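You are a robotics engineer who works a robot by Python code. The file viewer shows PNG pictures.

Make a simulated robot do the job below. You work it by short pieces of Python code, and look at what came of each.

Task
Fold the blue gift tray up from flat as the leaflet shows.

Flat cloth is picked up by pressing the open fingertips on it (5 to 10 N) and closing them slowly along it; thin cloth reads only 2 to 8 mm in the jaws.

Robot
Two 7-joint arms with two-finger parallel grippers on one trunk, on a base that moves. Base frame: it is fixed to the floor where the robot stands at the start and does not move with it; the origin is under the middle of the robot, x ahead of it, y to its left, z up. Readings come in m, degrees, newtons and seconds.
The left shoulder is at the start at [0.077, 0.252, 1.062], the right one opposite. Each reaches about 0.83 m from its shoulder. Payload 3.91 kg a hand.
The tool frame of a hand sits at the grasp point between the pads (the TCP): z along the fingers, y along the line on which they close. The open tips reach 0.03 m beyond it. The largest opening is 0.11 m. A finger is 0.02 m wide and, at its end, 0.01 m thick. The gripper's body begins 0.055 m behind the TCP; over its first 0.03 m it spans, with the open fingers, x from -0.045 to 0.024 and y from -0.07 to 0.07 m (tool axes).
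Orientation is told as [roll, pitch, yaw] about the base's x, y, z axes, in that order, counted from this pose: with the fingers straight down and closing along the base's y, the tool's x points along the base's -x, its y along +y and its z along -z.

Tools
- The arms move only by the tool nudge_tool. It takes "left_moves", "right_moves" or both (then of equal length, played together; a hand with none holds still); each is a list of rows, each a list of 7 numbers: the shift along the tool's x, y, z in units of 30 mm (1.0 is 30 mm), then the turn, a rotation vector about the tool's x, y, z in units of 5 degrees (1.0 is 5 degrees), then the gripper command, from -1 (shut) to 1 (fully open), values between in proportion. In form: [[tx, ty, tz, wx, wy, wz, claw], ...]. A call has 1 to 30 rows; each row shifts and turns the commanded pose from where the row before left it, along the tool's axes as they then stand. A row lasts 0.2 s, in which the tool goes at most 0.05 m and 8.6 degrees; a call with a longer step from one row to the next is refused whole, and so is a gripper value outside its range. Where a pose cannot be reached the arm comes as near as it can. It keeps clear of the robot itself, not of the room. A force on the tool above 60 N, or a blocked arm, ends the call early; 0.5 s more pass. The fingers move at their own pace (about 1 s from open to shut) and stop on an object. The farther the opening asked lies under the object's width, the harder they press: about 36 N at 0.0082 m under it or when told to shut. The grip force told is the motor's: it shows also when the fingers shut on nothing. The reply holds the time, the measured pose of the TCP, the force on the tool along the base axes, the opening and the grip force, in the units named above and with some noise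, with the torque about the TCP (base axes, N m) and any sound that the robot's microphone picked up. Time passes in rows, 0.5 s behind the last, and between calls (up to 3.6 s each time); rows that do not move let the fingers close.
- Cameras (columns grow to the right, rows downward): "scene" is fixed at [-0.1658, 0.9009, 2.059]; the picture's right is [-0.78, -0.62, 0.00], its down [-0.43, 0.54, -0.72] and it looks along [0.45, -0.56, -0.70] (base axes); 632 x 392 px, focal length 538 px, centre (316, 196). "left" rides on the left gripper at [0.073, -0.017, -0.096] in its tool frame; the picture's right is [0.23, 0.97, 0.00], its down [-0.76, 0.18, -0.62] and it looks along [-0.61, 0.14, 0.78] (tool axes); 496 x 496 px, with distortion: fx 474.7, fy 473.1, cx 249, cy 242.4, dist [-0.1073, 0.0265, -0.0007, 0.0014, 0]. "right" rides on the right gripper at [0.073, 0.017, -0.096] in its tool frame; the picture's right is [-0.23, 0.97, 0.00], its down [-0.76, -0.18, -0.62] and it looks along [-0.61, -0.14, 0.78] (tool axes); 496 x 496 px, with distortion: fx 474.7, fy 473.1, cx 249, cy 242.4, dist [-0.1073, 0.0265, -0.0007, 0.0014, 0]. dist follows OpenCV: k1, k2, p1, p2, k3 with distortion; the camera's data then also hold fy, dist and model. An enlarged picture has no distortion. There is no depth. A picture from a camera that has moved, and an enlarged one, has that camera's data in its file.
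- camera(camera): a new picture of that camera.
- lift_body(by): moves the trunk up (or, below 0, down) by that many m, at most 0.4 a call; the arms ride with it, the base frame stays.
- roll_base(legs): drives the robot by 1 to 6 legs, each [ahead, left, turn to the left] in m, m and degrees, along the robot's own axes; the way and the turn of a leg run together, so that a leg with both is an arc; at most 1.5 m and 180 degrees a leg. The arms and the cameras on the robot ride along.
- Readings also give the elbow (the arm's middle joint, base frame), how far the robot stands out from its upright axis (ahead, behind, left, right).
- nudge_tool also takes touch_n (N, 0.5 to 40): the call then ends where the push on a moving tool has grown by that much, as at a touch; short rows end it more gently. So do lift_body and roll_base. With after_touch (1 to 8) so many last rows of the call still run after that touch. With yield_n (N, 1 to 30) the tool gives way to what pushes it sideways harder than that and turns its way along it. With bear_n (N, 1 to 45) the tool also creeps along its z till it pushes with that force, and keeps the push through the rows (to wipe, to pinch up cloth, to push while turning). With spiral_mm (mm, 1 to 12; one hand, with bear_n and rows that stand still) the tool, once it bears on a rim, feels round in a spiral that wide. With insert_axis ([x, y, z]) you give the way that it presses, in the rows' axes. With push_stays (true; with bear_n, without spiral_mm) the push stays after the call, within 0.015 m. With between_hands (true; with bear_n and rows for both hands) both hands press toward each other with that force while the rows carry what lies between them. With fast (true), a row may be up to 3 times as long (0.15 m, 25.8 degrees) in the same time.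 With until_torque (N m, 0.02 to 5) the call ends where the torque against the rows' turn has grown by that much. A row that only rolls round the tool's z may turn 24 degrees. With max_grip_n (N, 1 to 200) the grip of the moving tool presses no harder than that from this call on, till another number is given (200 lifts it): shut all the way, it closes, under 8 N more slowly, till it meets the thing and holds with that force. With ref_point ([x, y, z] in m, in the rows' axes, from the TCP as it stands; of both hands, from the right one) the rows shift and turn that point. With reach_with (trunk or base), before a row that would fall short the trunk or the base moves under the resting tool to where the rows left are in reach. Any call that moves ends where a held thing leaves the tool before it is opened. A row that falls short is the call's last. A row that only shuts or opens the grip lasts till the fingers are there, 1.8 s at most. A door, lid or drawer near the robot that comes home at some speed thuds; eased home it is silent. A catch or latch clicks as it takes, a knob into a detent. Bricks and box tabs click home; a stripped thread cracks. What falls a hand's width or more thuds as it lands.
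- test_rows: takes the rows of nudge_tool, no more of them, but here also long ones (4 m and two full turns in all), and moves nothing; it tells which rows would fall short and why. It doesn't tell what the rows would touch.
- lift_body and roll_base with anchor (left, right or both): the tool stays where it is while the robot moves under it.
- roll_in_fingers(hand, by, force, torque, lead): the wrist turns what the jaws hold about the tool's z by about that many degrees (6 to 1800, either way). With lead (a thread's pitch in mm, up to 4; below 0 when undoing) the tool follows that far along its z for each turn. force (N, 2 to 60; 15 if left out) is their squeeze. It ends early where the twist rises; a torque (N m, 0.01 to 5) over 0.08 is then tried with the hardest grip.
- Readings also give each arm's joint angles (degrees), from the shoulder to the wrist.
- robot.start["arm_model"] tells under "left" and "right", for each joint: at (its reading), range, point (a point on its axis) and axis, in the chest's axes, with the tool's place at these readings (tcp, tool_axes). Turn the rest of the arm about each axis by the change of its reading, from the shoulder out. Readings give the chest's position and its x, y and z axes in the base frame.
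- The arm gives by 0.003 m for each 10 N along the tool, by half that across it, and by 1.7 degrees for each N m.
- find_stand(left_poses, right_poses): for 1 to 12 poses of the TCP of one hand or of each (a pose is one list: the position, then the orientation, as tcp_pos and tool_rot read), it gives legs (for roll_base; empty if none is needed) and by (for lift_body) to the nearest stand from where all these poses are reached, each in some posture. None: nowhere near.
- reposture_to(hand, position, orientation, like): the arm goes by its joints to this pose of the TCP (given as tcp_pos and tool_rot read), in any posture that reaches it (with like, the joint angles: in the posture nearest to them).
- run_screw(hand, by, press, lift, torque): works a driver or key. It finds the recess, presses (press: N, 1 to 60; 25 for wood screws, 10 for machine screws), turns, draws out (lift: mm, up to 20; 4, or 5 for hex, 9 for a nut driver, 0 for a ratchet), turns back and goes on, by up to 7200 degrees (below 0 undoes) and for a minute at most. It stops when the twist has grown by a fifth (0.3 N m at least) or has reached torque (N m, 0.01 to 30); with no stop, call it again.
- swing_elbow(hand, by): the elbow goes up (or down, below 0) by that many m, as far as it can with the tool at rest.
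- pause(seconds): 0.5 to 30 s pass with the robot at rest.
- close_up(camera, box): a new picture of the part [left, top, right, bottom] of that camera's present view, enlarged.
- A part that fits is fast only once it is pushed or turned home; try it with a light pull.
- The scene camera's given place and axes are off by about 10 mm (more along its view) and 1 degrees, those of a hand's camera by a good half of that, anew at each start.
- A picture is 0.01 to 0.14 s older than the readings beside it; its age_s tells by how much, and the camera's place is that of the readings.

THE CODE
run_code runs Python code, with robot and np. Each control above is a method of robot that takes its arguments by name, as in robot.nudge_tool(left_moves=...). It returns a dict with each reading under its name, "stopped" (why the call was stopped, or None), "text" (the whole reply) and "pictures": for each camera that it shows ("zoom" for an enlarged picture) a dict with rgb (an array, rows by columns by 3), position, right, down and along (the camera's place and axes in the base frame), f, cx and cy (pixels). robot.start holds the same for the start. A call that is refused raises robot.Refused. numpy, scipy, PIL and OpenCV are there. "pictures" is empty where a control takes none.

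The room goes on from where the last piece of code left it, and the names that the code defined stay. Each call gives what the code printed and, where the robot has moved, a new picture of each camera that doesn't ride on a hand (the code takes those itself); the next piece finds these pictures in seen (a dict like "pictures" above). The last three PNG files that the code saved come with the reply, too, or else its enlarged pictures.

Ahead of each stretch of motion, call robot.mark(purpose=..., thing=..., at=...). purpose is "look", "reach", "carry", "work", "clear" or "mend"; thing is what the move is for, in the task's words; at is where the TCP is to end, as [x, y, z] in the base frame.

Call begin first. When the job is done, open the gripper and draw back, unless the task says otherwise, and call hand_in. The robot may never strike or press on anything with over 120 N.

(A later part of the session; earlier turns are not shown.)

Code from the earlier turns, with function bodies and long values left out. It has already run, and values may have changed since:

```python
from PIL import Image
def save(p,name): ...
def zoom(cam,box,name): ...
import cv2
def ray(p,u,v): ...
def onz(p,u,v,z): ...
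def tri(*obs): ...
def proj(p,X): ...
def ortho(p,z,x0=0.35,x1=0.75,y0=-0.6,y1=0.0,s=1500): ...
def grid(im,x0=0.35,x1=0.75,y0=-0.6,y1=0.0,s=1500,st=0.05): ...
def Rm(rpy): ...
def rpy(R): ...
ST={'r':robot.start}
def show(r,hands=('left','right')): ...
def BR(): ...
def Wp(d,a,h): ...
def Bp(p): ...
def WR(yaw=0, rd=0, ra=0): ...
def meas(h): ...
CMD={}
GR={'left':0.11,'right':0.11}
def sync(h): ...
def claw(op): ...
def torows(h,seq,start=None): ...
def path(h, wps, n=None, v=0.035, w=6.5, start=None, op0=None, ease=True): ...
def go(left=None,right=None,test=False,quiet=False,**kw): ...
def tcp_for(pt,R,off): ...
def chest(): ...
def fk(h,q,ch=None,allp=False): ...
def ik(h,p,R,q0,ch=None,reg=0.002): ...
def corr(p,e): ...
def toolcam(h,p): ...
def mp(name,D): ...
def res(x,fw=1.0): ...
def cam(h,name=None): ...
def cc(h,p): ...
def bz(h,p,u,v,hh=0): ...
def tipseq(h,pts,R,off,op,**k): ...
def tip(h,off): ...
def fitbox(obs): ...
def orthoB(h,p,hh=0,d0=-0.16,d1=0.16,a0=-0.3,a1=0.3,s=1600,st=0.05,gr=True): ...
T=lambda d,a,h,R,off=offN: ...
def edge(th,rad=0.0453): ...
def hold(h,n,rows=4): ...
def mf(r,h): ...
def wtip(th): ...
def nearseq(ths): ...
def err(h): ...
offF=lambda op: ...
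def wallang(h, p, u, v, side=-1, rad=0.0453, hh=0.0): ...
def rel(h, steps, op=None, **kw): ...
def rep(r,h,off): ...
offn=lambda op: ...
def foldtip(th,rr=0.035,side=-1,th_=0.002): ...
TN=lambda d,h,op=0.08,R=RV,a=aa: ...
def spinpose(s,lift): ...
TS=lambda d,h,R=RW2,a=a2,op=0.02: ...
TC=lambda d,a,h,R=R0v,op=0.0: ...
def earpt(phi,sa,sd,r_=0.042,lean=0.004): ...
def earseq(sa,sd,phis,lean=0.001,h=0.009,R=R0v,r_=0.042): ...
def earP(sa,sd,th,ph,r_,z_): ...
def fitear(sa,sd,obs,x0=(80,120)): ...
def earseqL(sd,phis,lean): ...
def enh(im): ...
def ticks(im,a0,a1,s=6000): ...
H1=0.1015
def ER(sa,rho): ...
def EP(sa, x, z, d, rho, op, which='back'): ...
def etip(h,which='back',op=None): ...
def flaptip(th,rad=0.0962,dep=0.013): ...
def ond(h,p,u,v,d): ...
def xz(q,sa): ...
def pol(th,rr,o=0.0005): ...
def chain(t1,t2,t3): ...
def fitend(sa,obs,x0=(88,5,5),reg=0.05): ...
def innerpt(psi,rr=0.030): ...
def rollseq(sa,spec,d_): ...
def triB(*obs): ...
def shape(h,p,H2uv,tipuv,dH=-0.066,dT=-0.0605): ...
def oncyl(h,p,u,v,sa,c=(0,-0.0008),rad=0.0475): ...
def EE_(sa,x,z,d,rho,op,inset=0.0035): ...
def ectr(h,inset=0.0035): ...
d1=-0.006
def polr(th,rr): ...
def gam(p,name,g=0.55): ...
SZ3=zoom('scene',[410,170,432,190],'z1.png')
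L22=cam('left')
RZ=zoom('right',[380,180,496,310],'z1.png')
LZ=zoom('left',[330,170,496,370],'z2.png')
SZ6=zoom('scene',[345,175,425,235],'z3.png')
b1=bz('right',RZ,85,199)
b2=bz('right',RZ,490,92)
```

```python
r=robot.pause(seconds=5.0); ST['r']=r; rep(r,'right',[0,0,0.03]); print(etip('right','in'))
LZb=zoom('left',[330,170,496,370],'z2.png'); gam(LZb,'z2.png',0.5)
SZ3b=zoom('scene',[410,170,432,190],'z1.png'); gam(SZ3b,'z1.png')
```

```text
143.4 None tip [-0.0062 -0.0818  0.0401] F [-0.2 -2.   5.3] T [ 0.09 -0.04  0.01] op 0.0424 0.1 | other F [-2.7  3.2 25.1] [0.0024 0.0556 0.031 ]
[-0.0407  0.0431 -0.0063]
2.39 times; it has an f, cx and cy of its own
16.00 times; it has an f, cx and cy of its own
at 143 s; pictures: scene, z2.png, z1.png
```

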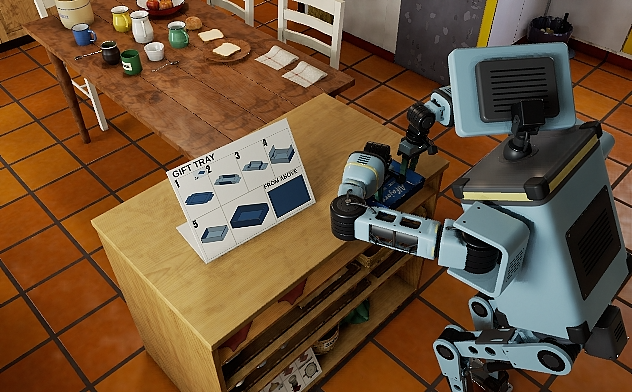

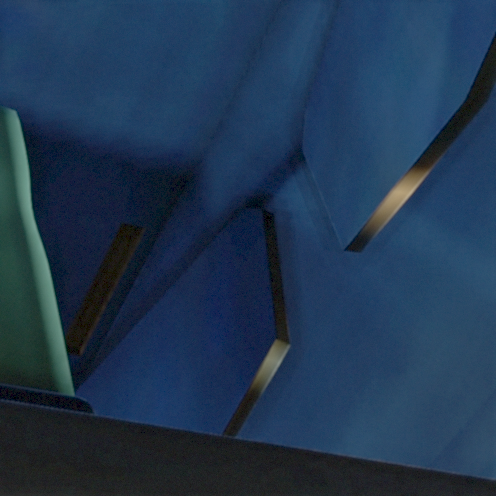

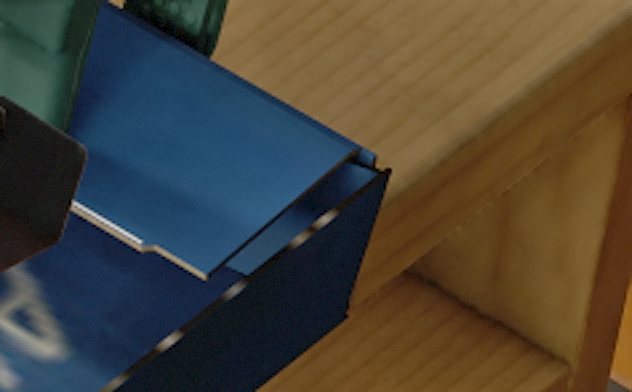

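```python
print(BR().T@err('right'))
seq=[EP(-1,-0.038,0.0425,d1,8,0.043,'in'),EP(-1,-0.0355,0.046,d1,8,0.043,'in'),EP(-1,-0.0345,0.051,d1,8,0.043,'in')]
robot.mark(purpose='mend',thing='blue gift tray (let the right ears settle against the end wall)',at=list(seq[-1][0]))
r=go(right=seq+[seq[-1]]*3,quiet=True); rep(r,'right',[0,0,0.03]); print(etip('right','in'),etip('right','out'))
R43=cam('right','r.png'); SZ3=zoom('scene',[410,170,432,190],'z1.png'); gam(SZ3,'z1.png'); SZ2=zoom('scene',[395,155,440,195],'z2.png'); gam(SZ2,'z2.png',0.7)
```

```text
[-0.0002 -0.0001  0.0012]
144.7 None tip [-0.0066 -0.088   0.0483] F [-0.1 -0.1  0.9] T [ 0.03  0.01 -0.01] op 0.0427 0.5 | other F [-2.7  3.  25.2] [0.0024 0.0556 0.031 ]
[-0.0347  0.0514 -0.0067] [ 0.0076  0.0453 -0.0066]
16.00 times; it has an f, cx and cy of its own
9.80 times; it has an f, cx and cy of its own
at 145 s; pictures: scene, r.png, z1.png, z2.png
```

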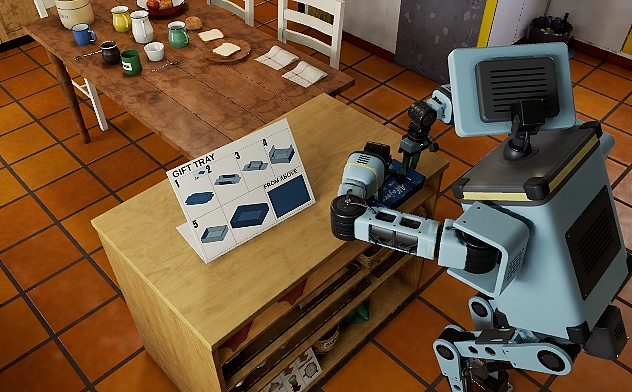

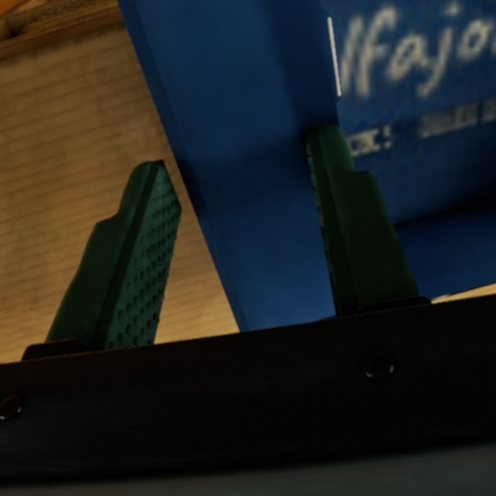

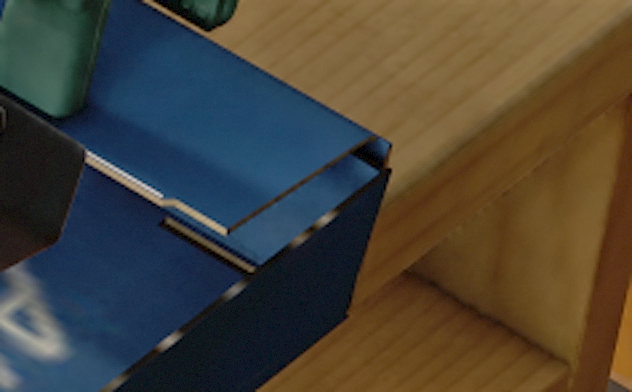

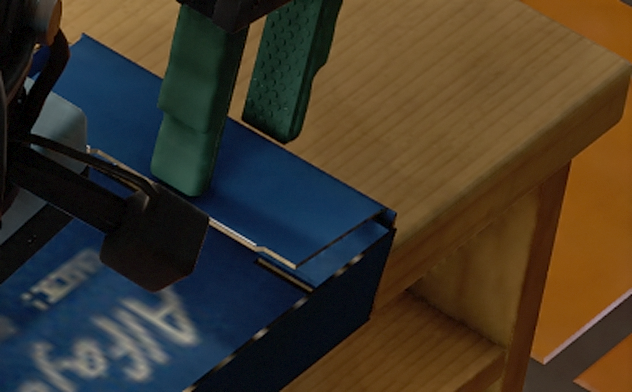

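```python
specC=[(-0.0346,0.0470,7,0.043),(-0.0343,0.0425,6,0.0398),(-0.0325,0.036,5,0.0367),(-0.0295,0.030,3,0.0333)]
seq=[EP(-1,x_,z_,d1,rho,op_,'in') for x_,z_,rho,op_ in specC]
robot.mark(purpose='work',thing='blue gift tray (fold the right inner wall in)',at=list(EP(-1,-0.006,0.016,d1,0,0.007,'in')[0]))
r=go(right=seq[:3]+[seq[2]]*2,quiet=True); rep(r,'right',[0,0,0.03]); print(etip('right','in'),etip('right','out'))
R44=cam('right','r.png'); SZ3=zoom('scene',[410,170,432,190],'z1.png'); gam(SZ3,'z1.png'); SZ2=zoom('scene',[395,155,440,195],'z2.png'); gam(SZ2,'z2.png',0.7)
```

```text
145.8 None tip [-0.0059 -0.0863  0.0346] F [0.1 0.8 1.2] T [ 0.04 -0.    0.01] op 0.0369 0.5 | other F [-3.1  3.1 25. ] [0.0024 0.0556 0.031 ]
[-0.0336  0.0363 -0.0059] [ 0.0031  0.0329 -0.0059]
16.00 times; it has an f, cx and cy of its own
9.80 times; it has an f, cx and cy of its own
at 146 s; pictures: scene, r.png, z1.png, z2.png
```

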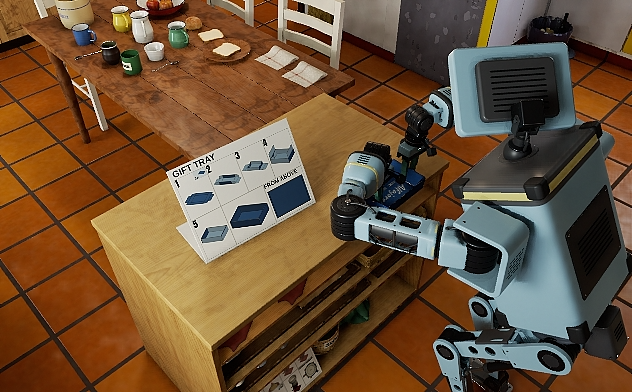

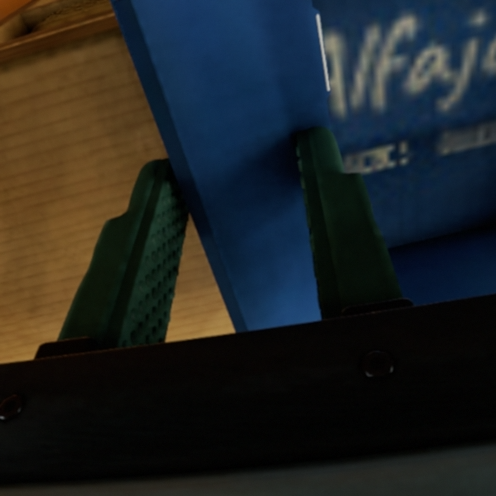

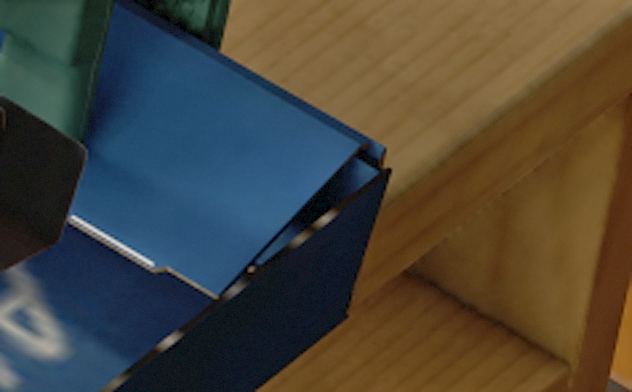

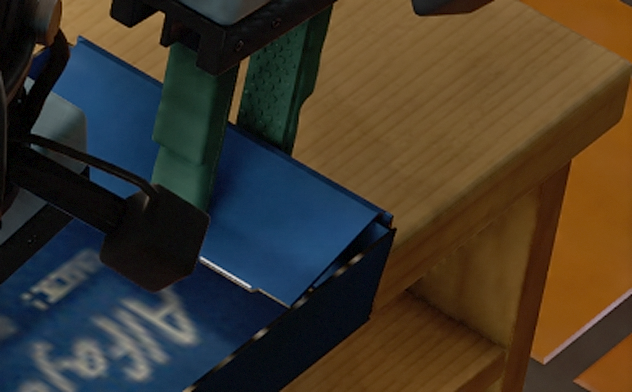

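```python
specC=[(-0.0303,0.0296,3,0.0335),(-0.026,0.0245,1,0.029),(-0.021,0.021,0,0.0235),(-0.0158,0.019,0,0.0178)]
seq=[EP(-1,x_+0.0005,z_,d1,rho,op_,'in') for x_,z_,rho,op_ in specC]
go(right=seq,test=True)
r=go(right=seq+[seq[-1]]*2,quiet=True); rep(r,'right',[0,0,0.03]); print(etip('right','in'),etip('right','out'))
R45=cam('right','r.png'); SZ3=zoom('scene',[410,170,432,190],'z1.png'); gam(SZ3,'z1.png'); SZ2=zoom('scene',[395,155,440,195],'z2.png'); gam(SZ2,'z2.png',0.7)
```

```text
every row is in reach
147.7 None tip [-0.0064 -0.095   0.0188] F [0.3 0.6 1.3] T [0.06 0.03 0.  ] op 0.0182 0.3 | other F [-2.8  1.4 25. ] [0.0023 0.0557 0.031 ]
[-0.0156  0.0187 -0.0064] [ 0.0026  0.0189 -0.0064]
16.00 times; it has an f, cx and cy of its own
9.80 times; it has an f, cx and cy of its own
at 148 s; pictures: scene, r.png, z1.png, z2.png
```

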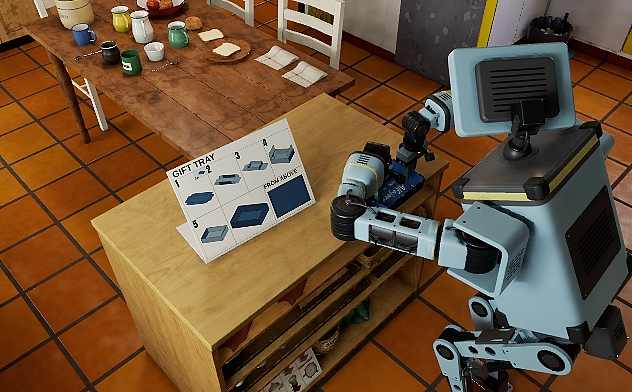

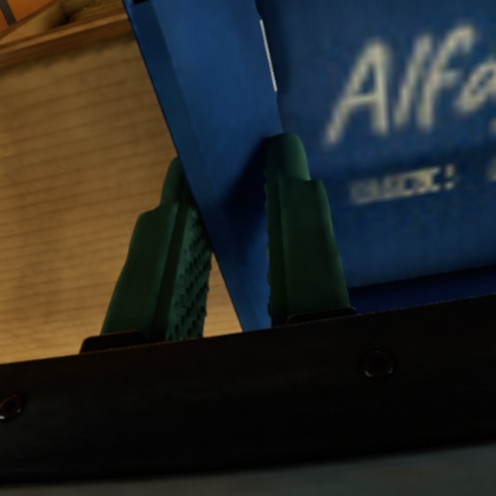

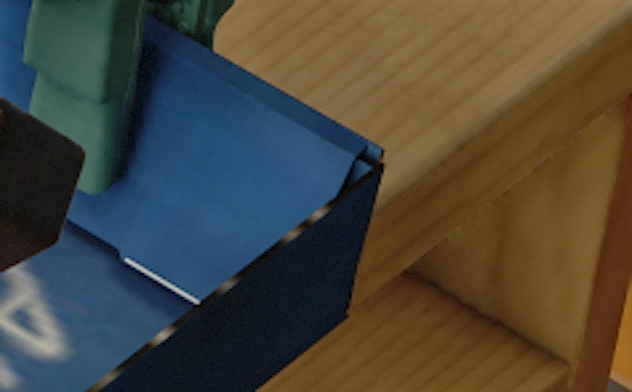

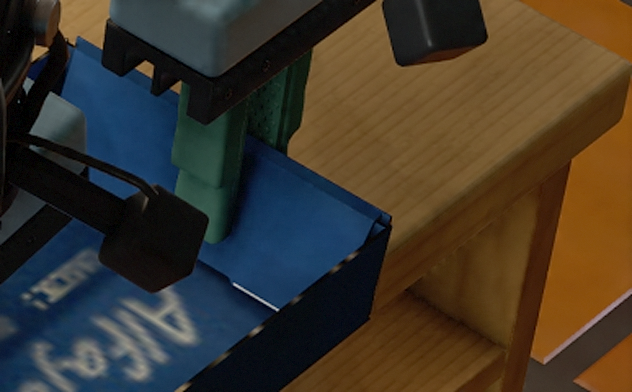

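```python
def extra(r): print([l for l in r['text'].split('\n') if not l.startswith(('left_','right_','trunk','robot x','stands','chest','clock')) and 'joints allow' not in l])
seq=[EP(-1,xc,z_,d1,0,op_,'mid') for xc,z_,op_ in ((-0.0052,0.0178,0.0135),(-0.0036,0.0168,0.0098),(-0.0023,0.016,0.0062))]
r=go(right=seq+[seq[-1]]*3,quiet=True); rep(r,'right',[0,0,0.03]); print(etip('right','in'),etip('right','out')); extra(r)
R46=cam('right','r.png'); SZ3=zoom('scene',[410,170,432,190],'z1.png'); gam(SZ3,'z1.png'); SZ2=zoom('scene',[395,155,440,195],'z2.png'); gam(SZ2,'z2.png',0.7)
```

```text
149.2 None tip [-0.0068 -0.0973  0.0201] F [-1.1  2.   8.1] T [0.22 0.03 0.08] op 0.0089 14.9 | other F [-1.8 -0.  24.4] [0.0023 0.0557 0.031 ]
[-0.0086  0.0201 -0.0068] [ 0.0003  0.0201 -0.0068]
[]
16.00 times; it has an f, cx and cy of its own
9.80 times; it has an f, cx and cy of its own
at 149 s; pictures: scene, r.png, z1.png, z2.png
```

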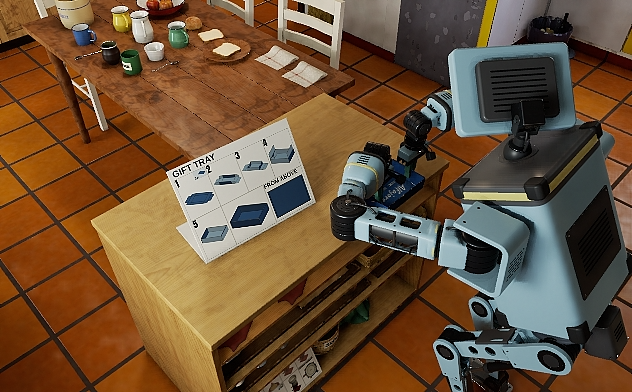

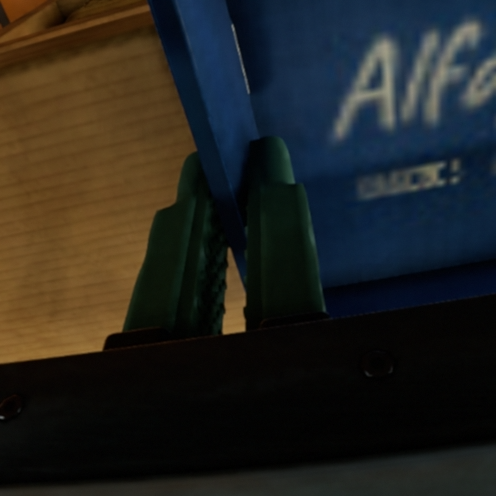

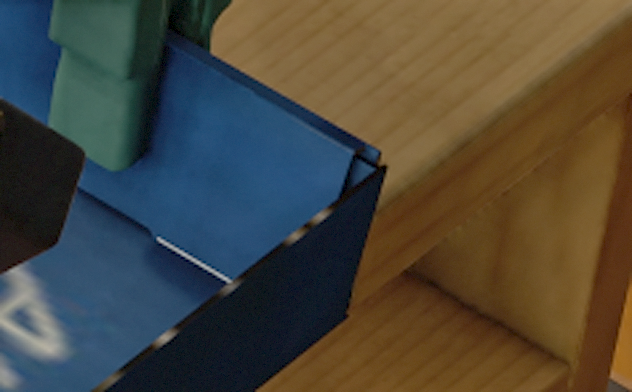

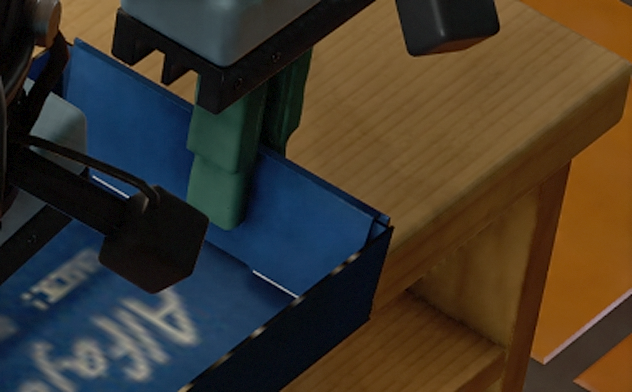

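```python
seq=[EP(-1,-0.0023,z_,d1,0,0.0062,'mid') for z_ in (0.018,0.020,0.021)]
r=go(right=seq+[seq[-1]]*3,quiet=True); rep(r,'right',[0,0,0.03]); print(etip('right','in'),etip('right','out')); extra(r)
R46=cam('right','r.png'); SZ3=zoom('scene',[410,170,432,190],'z1.png'); gam(SZ3,'z1.png'); RZ=zoom('right',[140,0,290,150],'z2.png'); gam(RZ,'z2.png',0.6)
```

```text
150.7 stopped in row 6 (right hand): the held thing left the tool; the commanded pose is now the measured one tip [-0.0058 -0.0995  0.0202] F [ 1.6  1.  -2.1] T [ 0.03 -0.03  0.  ] op 0.0201 0.8 | other F [-3.7  0.5 25.2] [0.0024 0.0556 0.031 ]
[-0.012   0.0202 -0.0058] [ 0.0081  0.0202 -0.0057]
['stopped in row 6 (right hand): the held thing left the tool; the commanded pose is now the measured one']
16.00 times; it has an f, cx and cy of its own
3.13 times; it has an f, cx and cy of its own
at 151 s; pictures: scene, r.png, z1.png, z2.png
```

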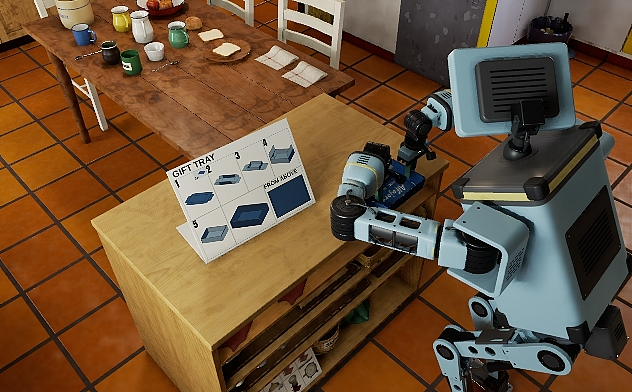

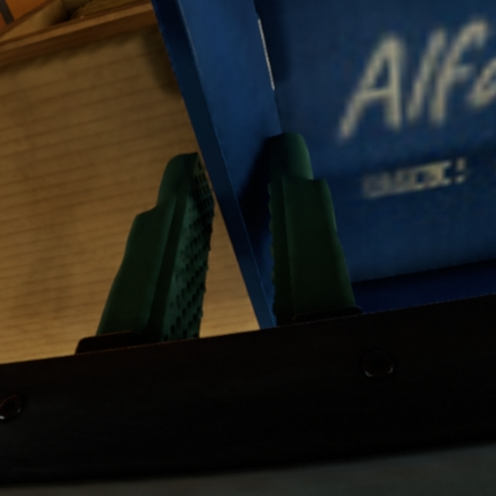

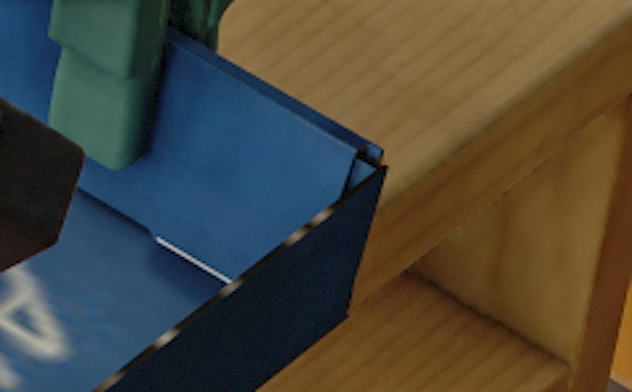

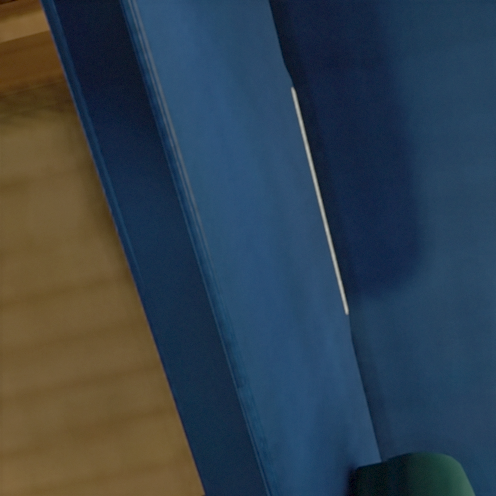

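```python
print('tab',xz(bz('right',RZ,293,88,0.001),-1),xz(bz('right',RZ,347,313,0.001),-1),'top',xz(bz('right',RZ,48,0,0.047),-1),xz(bz('right',RZ,135,0,0.047),-1))
sync('right'); GR['right']=0.0201
seq=[EP(-1,-0.0045,0.016,d1,0,0.0201,'mid'),EP(-1,-0.005,0.0115,d1,0,0.0201,'mid'),EP(-1,-0.005,0.011,d1,0,0.0201,'mid')]
r=go(right=seq,quiet=True); rep(r,'right',[0,0,0.03]); print(etip('right','in'),etip('right','out')); extra(r)
```

```text
tab [-0.0067  0.001 ] [-0.0068  0.001 ] top [0.0023 0.047 ] [-0.0029  0.047 ]
152.0 None tip [-0.0062 -0.096   0.011 ] F [1.2 0.5 1. ] T [0.03 0.01 0.01] op 0.0199 0.8 | other F [-3.1  0.5 24.7] [0.0024 0.0556 0.031 ]
[-0.0155  0.011  -0.0062] [ 0.0044  0.011  -0.0063]
[]
at 152 s; pictures: scene
```

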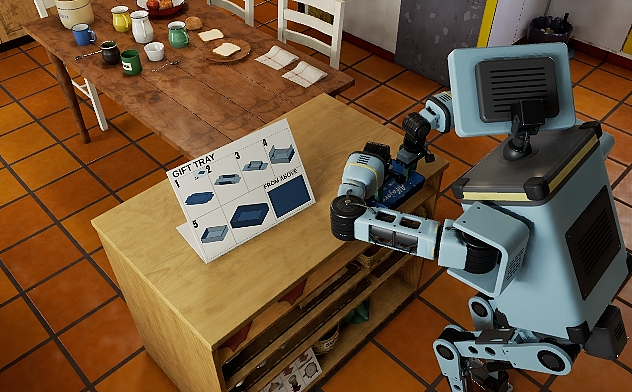

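```python
print(r['text'])
R47=cam('right','r.png'); RZ=zoom('right',[170,0,290,120],'z2.png'); gam(RZ,'z2.png',0.6)
SZ3=zoom('scene',[410,175,428,190],'z1.png'); gam(SZ3,'z1.png')
```

```text
clock: 152.0
left_tcp_pos: [0.4747, -0.2588, 0.832]
left_tool_rot: [-10.3, -0.5, -7.8]
left_contact_force: [-3.0, 0.9, 24.7]
left_still pressing with: 25
left_torque: [0.07, 0.09, 0.02]
left_opening: 0.0
left_finger_force: 28.6
left_joint angles: [116.5, 24.9, -91.7, 95.9, -91.6, 76.8, -111.8]
left_elbow: [0.3799, 0.0681, 1.0388]
right_tcp_pos: [0.4465, -0.408, 0.842]
right_tool_rot: [0.1, 0.2, -7.8]
right_contact_force: [1.2, 0.3, 1.0]
right_torque: [0.03, 0.01, 0.01]
right_opening: 0.0199
right_finger_force: 0.8
right_joint angles: [125.0, 28.1, -100.3, 101.3, 91.3, -80.8, 75.3]
right_elbow: [0.3057, -0.676, 1.0799]
right joints allow a turn about the tool's z of: [100.0, -240.0]
trunk travel left (down, up): [-0.332, 0.183]
robot x, y, heading: [-0.0431, -0.2643, -5.5]
stands out: [0.562, 0.311, 0.427, 0.449]
chest position: [0.0149, -0.2662, 1.0798]
chest axes: [[0.8465, -0.0793, -0.5265], [0.0933, 0.9956, 0.0], [0.5242, -0.0491, 0.8502]]
3.90 times; it has an f, cx and cy of its own
16.00 times; it has an f, cx and cy of its own
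at 152 s; pictures: r.png, z2.png, z1.png
```

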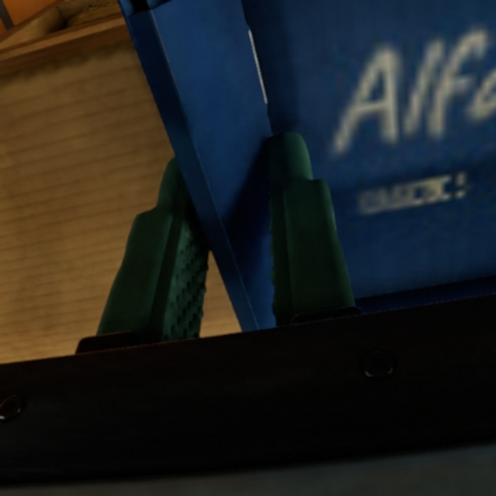

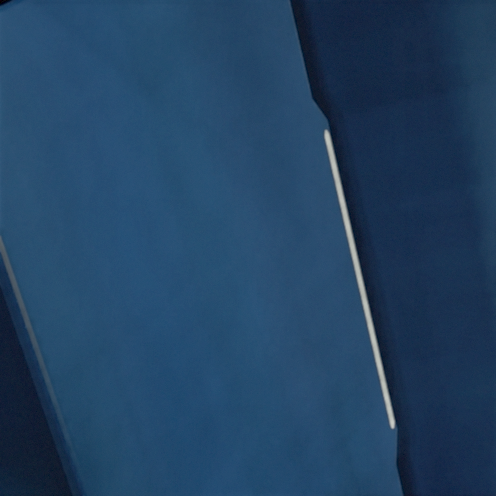

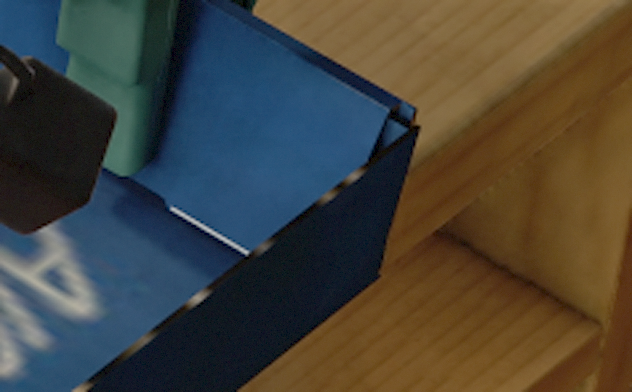

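```python
print('tab',xz(bz('right',RZ,327,131,0.0015),-1),xz(bz('right',RZ,393,427,0.0015),-1), triB(('right',RZ,393,427),('scene',SZ3,169,207)))
seq=[EP(-1,-0.0045,0.011,d1,0,0.0,'mid'),EP(-1,-0.0035,0.011,d1,0,0.0,'mid'),EP(-1,-0.003,0.011,d1,0,0.0,'mid')]
r=go(right=seq+[seq[-1]]*4,quiet=True,max_grip_n=24); rep(r,'right',[0,0,0.03]); print(etip('right','in'),etip('right','out')); extra(r)
R48=cam('right','r.png'); RZ=zoom('right',[150,0,290,140],'z2.png'); gam(RZ,'z2.png',0.6)
SZ3=zoom('scene',[410,175,428,190],'z1.png'); gam(SZ3,'z1.png')
```

```text
tab [-0.0164  0.0015] [-0.0165  0.0015] (array([-0.0228, -0.0851,  0.0005]), array([0.0001, 0.0001]))
154.0 None tip [-0.0071 -0.0996  0.0107] F [ 0.8 -1.9  2.8] T [-0.04 -0.14  0.06] op 0.006 21.6 | other F [-3.   1.  25.1] [0.0024 0.0556 0.031 ]
[-0.0049  0.0107 -0.0071] [ 0.0011  0.0107 -0.0071]
[]
3.35 times; it has an f, cx and cy of its own
16.00 times; it has an f, cx and cy of its own
at 154 s; pictures: scene, r.png, z2.png, z1.png
```

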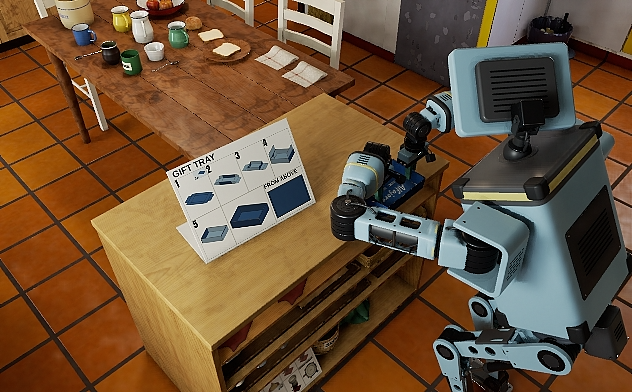

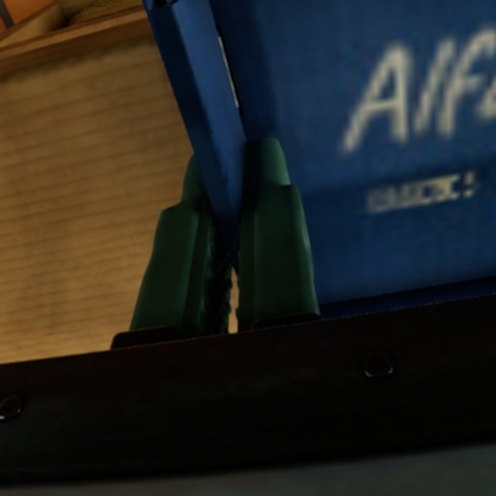

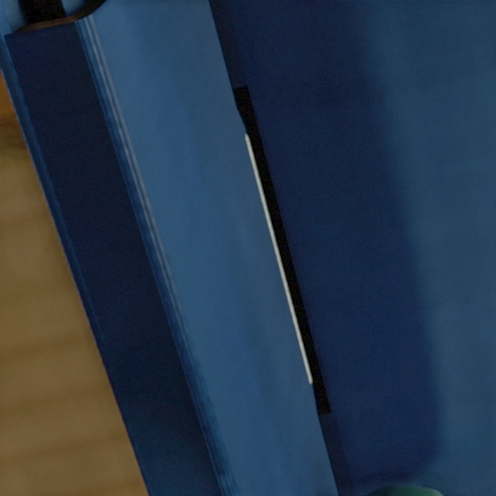

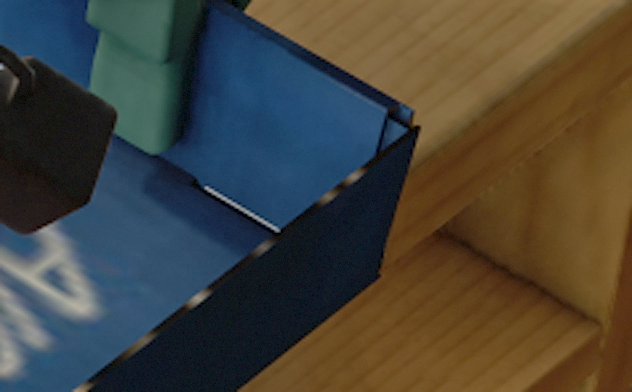

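```python
print('tab',xz(bz('right',RZ,248,135,0.001),-1),xz(bz('right',RZ,311,383,0.001),-1),'slot rim',xz(bz('right',RZ,248,86,0.0),-1),xz(bz('right',RZ,331,412,0.0),-1))
seq=[EP(-1,-0.0028,z_,d1,0,0.0,'mid') for z_ in (0.009,0.007,0.005,0.004)]
r=go(right=seq+[seq[-1]]*3,quiet=True,max_grip_n=14); rep(r,'right',[0,0,0.03]); print(etip('right','in'),etip('right','out')); extra(r)
R49=cam('right','r.png'); RZ=zoom('right',[150,0,290,140],'z2.png'); gam(RZ,'z2.png',0.6)
SZ3=zoom('scene',[410,175,428,190],'z1.png'); gam(SZ3,'z1.png')
```

```text
tab [-0.0029  0.001 ] [-0.0029  0.001 ] slot rim [-0.0038  0.    ] [-0.0039  0.    ]
155.5 None tip [-0.0055 -0.0995  0.0117] F [-1.8 -2.1 13.9] T [-0.1  -0.01  0.04] op 0.006 15.2 | other F [-1.  -0.  24.1] [0.0023 0.0557 0.031 ]
[-0.005   0.0117 -0.0055] [ 0.001   0.0117 -0.0055]
[]
3.35 times; it has an f, cx and cy of its own
16.00 times; it has an f, cx and cy of its own
at 156 s; pictures: scene, r.png, z2.png, z1.png
```

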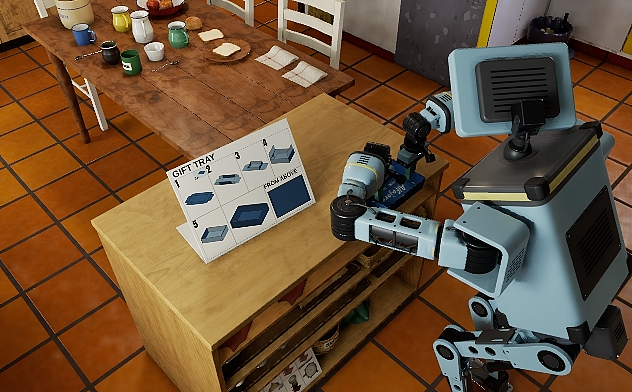

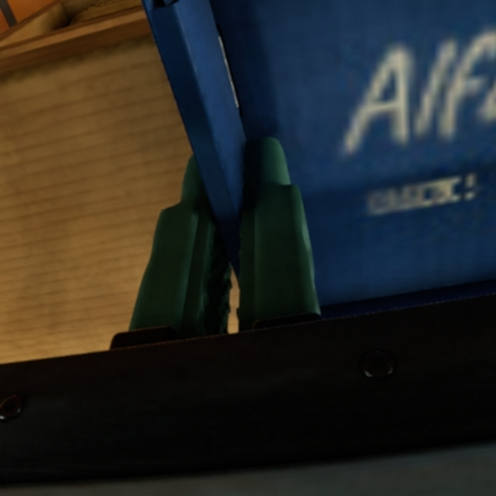

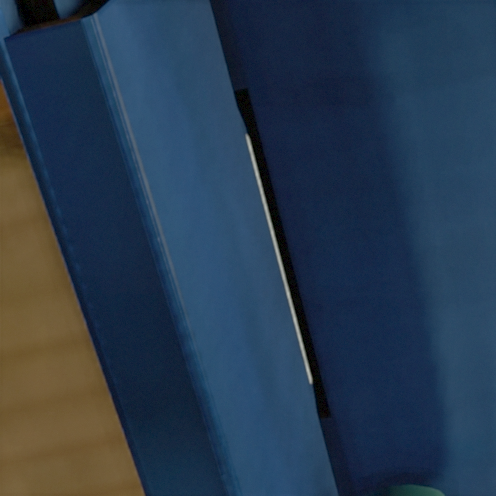

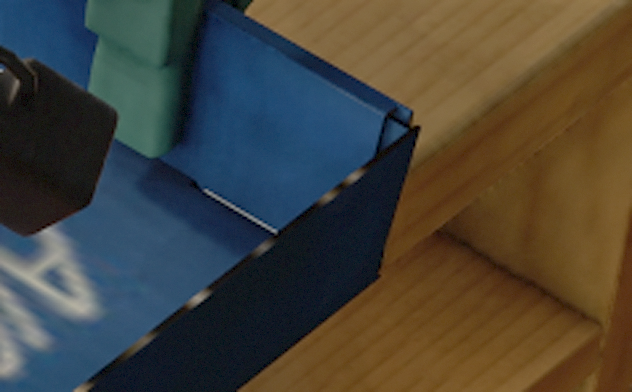

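```python
SZ7=zoom('scene',[410,180,422,189],'z1.png'); 
im=cv2.resize((255*(SZ7['rgb']/255.)**0.55).astype(np.uint8),None,fx=1.5,fy=1.5,interpolation=cv2.INTER_CUBIC); Image.fromarray(im).save('z1.png')
RZ2=zoom('right',[130,0,230,60],'z2.png'); gam(RZ2,'z2.png',0.5)
RZ3=zoom('right',[200,10,260,130],'z3.png'); gam(RZ3,'z3.png',0.5)
print(triB(('right',RZ,311,383),('scene',SZ3,205,189)))
print('H2',triB(('right',RZ,8,37),('scene',SZ3,412,113)),'H3',triB(('right',RZ,90,16),('scene',SZ3,391,111)))
```

```text
16.00 times; it has an f, cx and cy of its own
4.77 times; it has an f, cx and cy of its own
3.94 times; it has an f, cx and cy of its own
(array([-0.0235, -0.0975, -0.0016]), array([0., 0.]))
H2 (array([-0.0653, -0.1038,  0.0433]), array([0.0017, 0.0017])) H3 (array([-0.065 , -0.0978,  0.0471]), array([0.0006, 0.0006]))
at 156 s; pictures: z1.png, z2.png, z3.png
```

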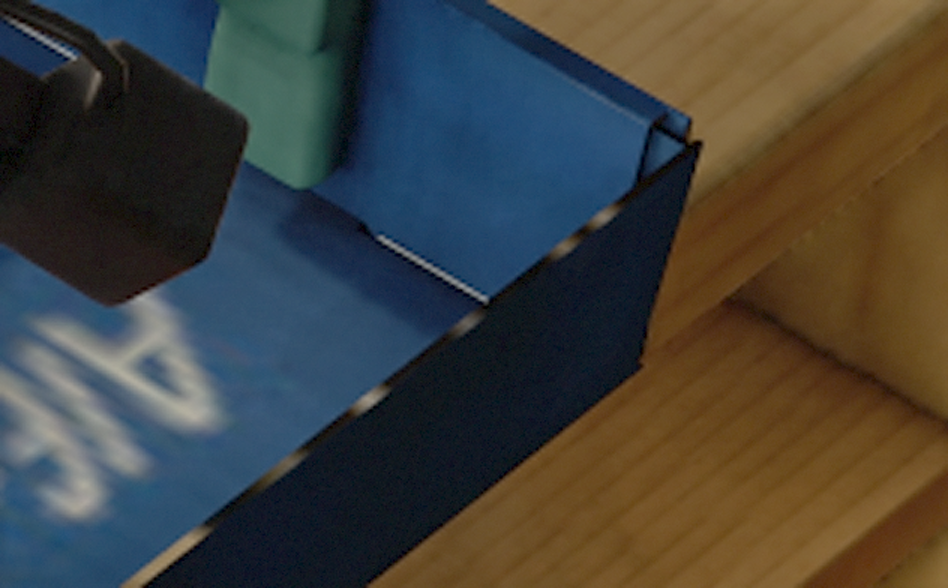

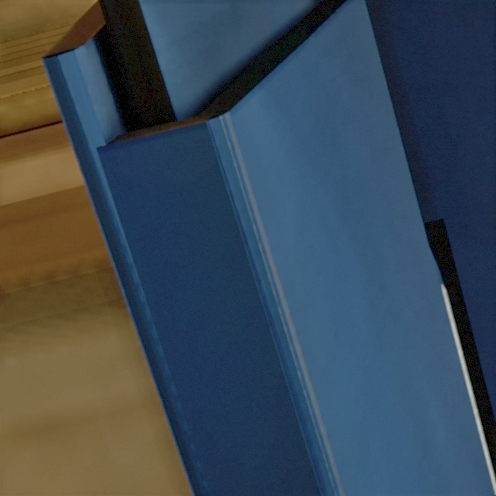

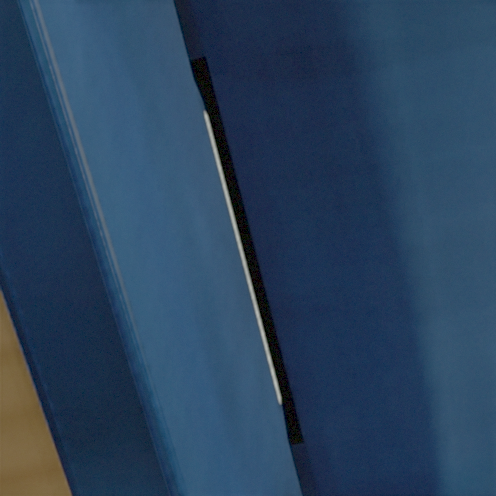

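```python
seq=[EP(-1,-0.0022,z_,d1,0,0.0,'mid') for z_ in (0.002,0.0,-0.002,-0.004)]
r=go(right=seq+[seq[-1]]*3,quiet=True,max_grip_n=12); rep(r,'right',[0,0,0.03]); print(etip('right','in'),etip('right','out')); extra(r)
R50=cam('right','r.png'); RZ=zoom('right',[150,0,290,140],'z2.png'); gam(RZ,'z2.png',0.6)
SZ3=zoom('scene',[410,175,428,190],'z1.png'); gam(SZ3,'z1.png')
```

```text
157.1 None tip [-0.0053 -0.0991  0.0023] F [ 0.7 -1.5 13.7] T [-0.07  0.02  0.01] op 0.0065 11.9 | other F [-1.4  0.6 24.8] [0.0023 0.0557 0.031 ]
['heard: click, click']
[-0.0057  0.0023 -0.0053] [ 0.0008  0.0023 -0.0053]
['heard: click, click']
3.35 times; it has an f, cx and cy of its own
16.00 times; it has an f, cx and cy of its own
at 157 s; pictures: scene, r.png, z2.png, z1.png
```

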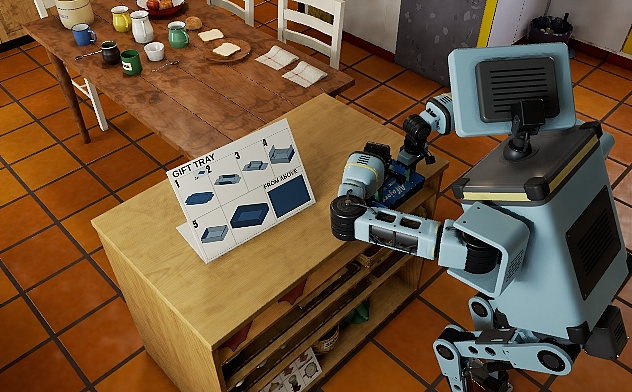

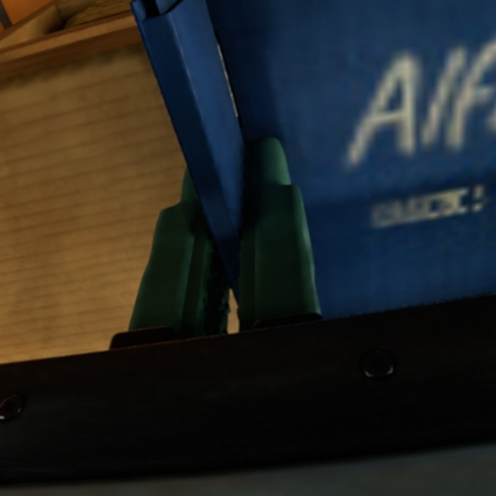

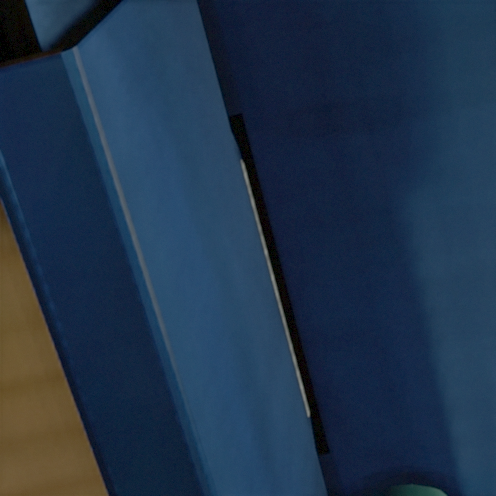

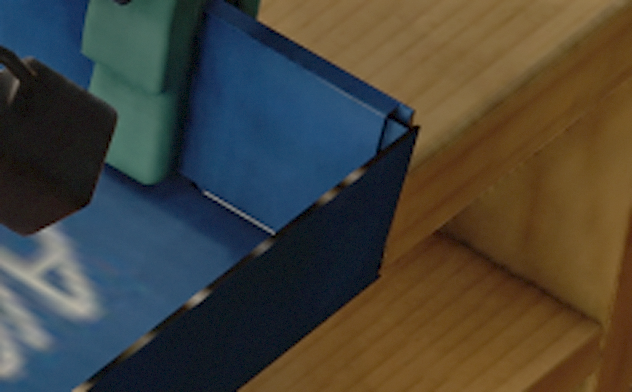

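```python
sync('left'); pl,Rl=CMD['left']; CMD['left']=(pl-np.array([0,0,0.012]),Rl)
d2=-0.002
wp=[TC(0.002,0.062,0.035,WR(0,rd=-12)),TC(0.0,0.085,0.07,WR(0,rd=-18)),EE_(1,0.04,0.088,d2,28,0.004),EE_(1,0.075,0.084,d2,38,0.03),EE_(1,0.085,0.076,d2,44,0.05)]
seq=path('left',wp,v=0.024,w=4); print(len(seq))
for p,R,o in seq:
    f_=lambda yy:(lambda t:np.array([t[1]-H1,t[2]]).round(3))(Bp(p+R@np.array([0,yy,0.03])))
    print(f_(-o/2-0.01),f_(o/2+0.01))
go(left=seq,test=True)
```

```text
13
[-0.059  0.005] [-0.04   0.001]
[-0.055  0.021] [-0.035  0.017]
[-0.049  0.039] [-0.029  0.034]
[-0.039  0.059] [-0.02   0.054]
[-0.025  0.074] [-0.006  0.068]
[-0.006  0.082] [0.014 0.074]
[0.017 0.088] [0.038 0.079]
[0.037 0.092] [0.059 0.079]
[0.051 0.092] [0.081 0.073]
[0.064 0.09 ] [0.1   0.064]
[0.072 0.087] [0.114 0.054]
[0.077 0.084] [0.124 0.042]
[0.08  0.081] [0.131 0.032]
every row is in reach
at 157 s; pictures: scene
```

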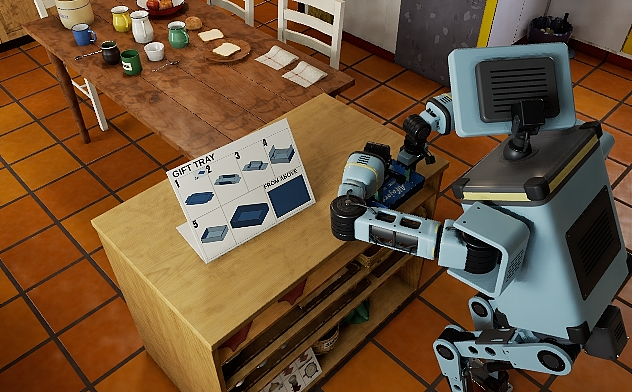

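```python
robot.mark(purpose='reach',thing='blue gift tray (left inner wall)',at=list(seq[-1][0]))
r=go(left=seq[:7],quiet=True); rep(r,'left',[0,0,0.03]); print(BR().T@err('left')); extra(r)
L23=cam('left','l.png'); R51=cam('right','r.png'); SZ=zoom('scene',[340,140,460,240],'z1.png')
```

```text
159.1 None tip [-0.0015  0.1297  0.0829] F [ 0.5  1.1 -0.4] T [-0.03 -0.01  0.02] op 0.0022 0.1 | other F [-1.2 -2.1 12.2] [-0.0047 -0.0992  0.0316]
[ 0.0003  0.0008 -0.0005]
[]
3.92 times; it has an f, cx and cy of its own
at 159 s; pictures: scene, l.png, r.png, z1.png
```

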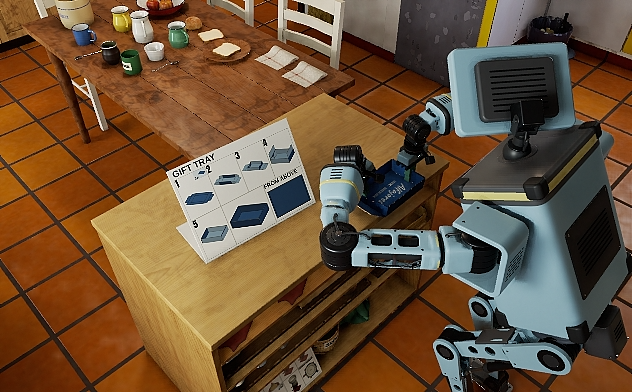

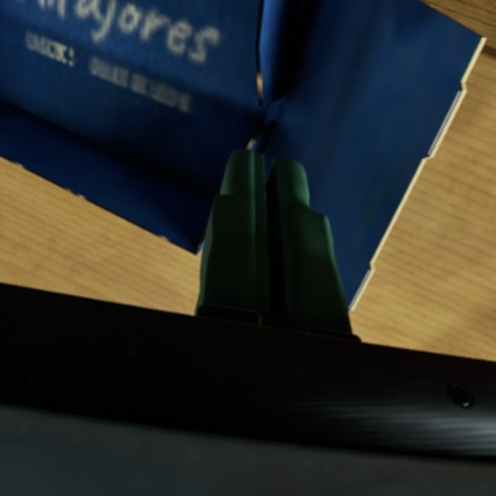

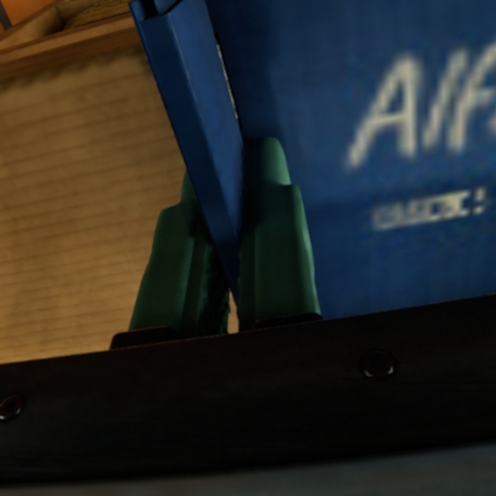

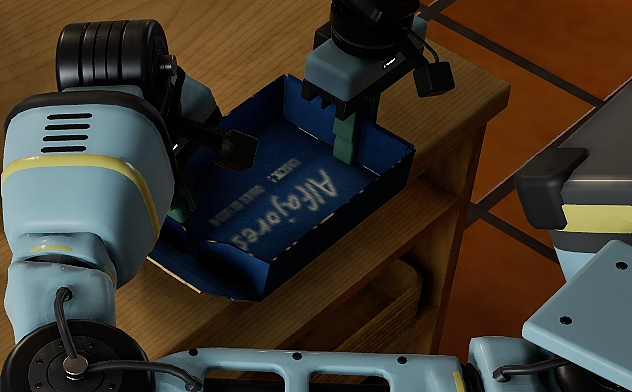

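```python
for uv in ((485,39),(405,198),(390,232)): print(oncyl('left',L23,*uv,1,rad=0.0962))
print(triB(('left',L23,485,39),('scene',SZ,201,292)))
pol0=np.mean([oncyl('left',L23,*uv,1,rad=0.0962)[1] for uv in ((405,198),(390,232))]); print(pol0)
```

```text
(array([0.0739, 0.0608]), 39.8, -0.0627)
(array([0.0739, 0.0608]), 39.8, -0.0075)
(array([0.0747, 0.0598]), 39.0, 0.0077)
(array([-0.0628,  0.1753,  0.0595]), array([0.0003, 0.0003]))
39.4
at 159 s; pictures: none, as the robot has not moved
```

```python
def PR(th,rr): return np.array([rr*np.cos(np.radians(th)),rr*np.sin(np.radians(th))-0.0008])
wp=[EE_(1,0.055,0.088,d2,33,0.018),EE_(1,0.078,0.078,d2,41,0.042),EE_(1,*PR(39.7,0.103),d2,46,0.05)]
seq=path('left',wp,n=6)
r=go(left=seq+[seq[-1]],quiet=True); rep(r,'left',[0,0,0.03]); print(ectr('left'),PR(39.7,0.103))
L24=cam('left','l.png'); LZ=zoom('left',[120,70,250,200],'z1.png'); gam(LZ,'z1.png',0.7)
```

```text
160.9 None tip [-0.0027  0.2007  0.0426] F [-0.1  0.2  0. ] T [-0.04  0.05 -0.01] op 0.0501 0.0 | other F [-1.4 -1.7 11.9] [-0.0046 -0.099   0.0312]
[ 0.0792  0.0629 -0.0025] [0.0792 0.065 ]
3.69 times; it has an f, cx and cy of its own
at 161 s; pictures: scene, l.png, z1.png
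```

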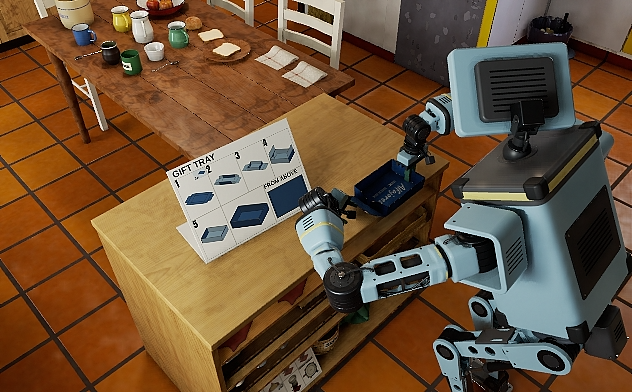

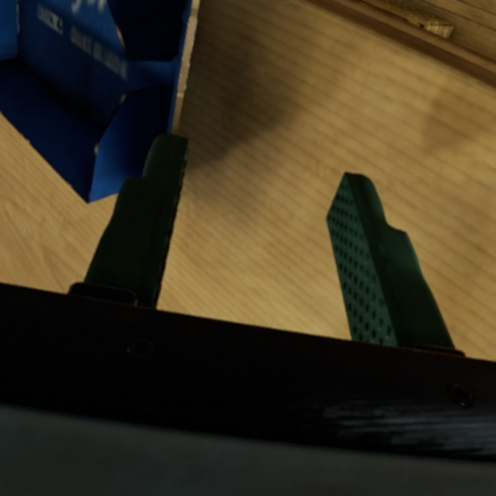

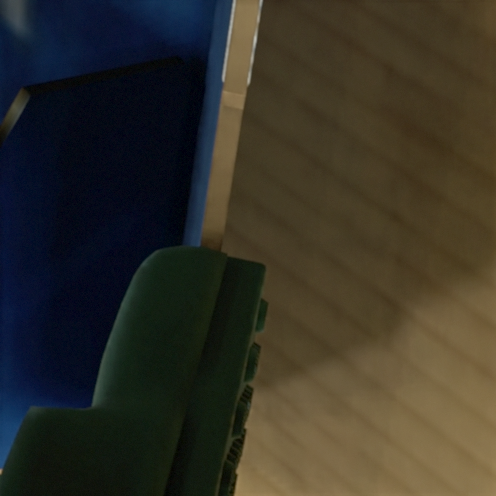

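```python
sync('left')
seq=[EE_(1,*PR(th,rr),d2,rho,0.05) for th,rr,rho in ((39.7,0.099,46),(39.7,0.0955,46),(41,0.0935,45),(46,0.093,41),(54,0.0925,35),(63,0.092,29))]
robot.mark(purpose='work',thing='blue gift tray (fold the left inner wall in)',at=list(EP(1,-0.0025,0.005,d2,0,0.007,'mid')[0]))
r=go(left=seq+[seq[-1]]*2,quiet=True); rep(r,'left',[0,0,0.03]); e_=ectr('left'); print(e_,np.hypot(e_[0],e_[1]+0.0008),PR(63,0.092))
L25=cam('left','l.png'); LZ=zoom('left',[120,70,250,200],'z1.png'); gam(LZ,'z1.png',0.7)
```

```text
162.7 None tip [-0.0012  0.1696  0.0707] F [1.2 2.1 3.8] T [-0.14 -0.01  0.05] op 0.0501 0.1 | other F [-1.2 -2.  11.7] [-0.0046 -0.099   0.0311]
[ 0.0432  0.0847 -0.0012] 0.09579399772428332 [0.0418 0.0812]
3.69 times; it has an f, cx and cy of its own
at 163 s; pictures: scene, l.png, z1.png
```

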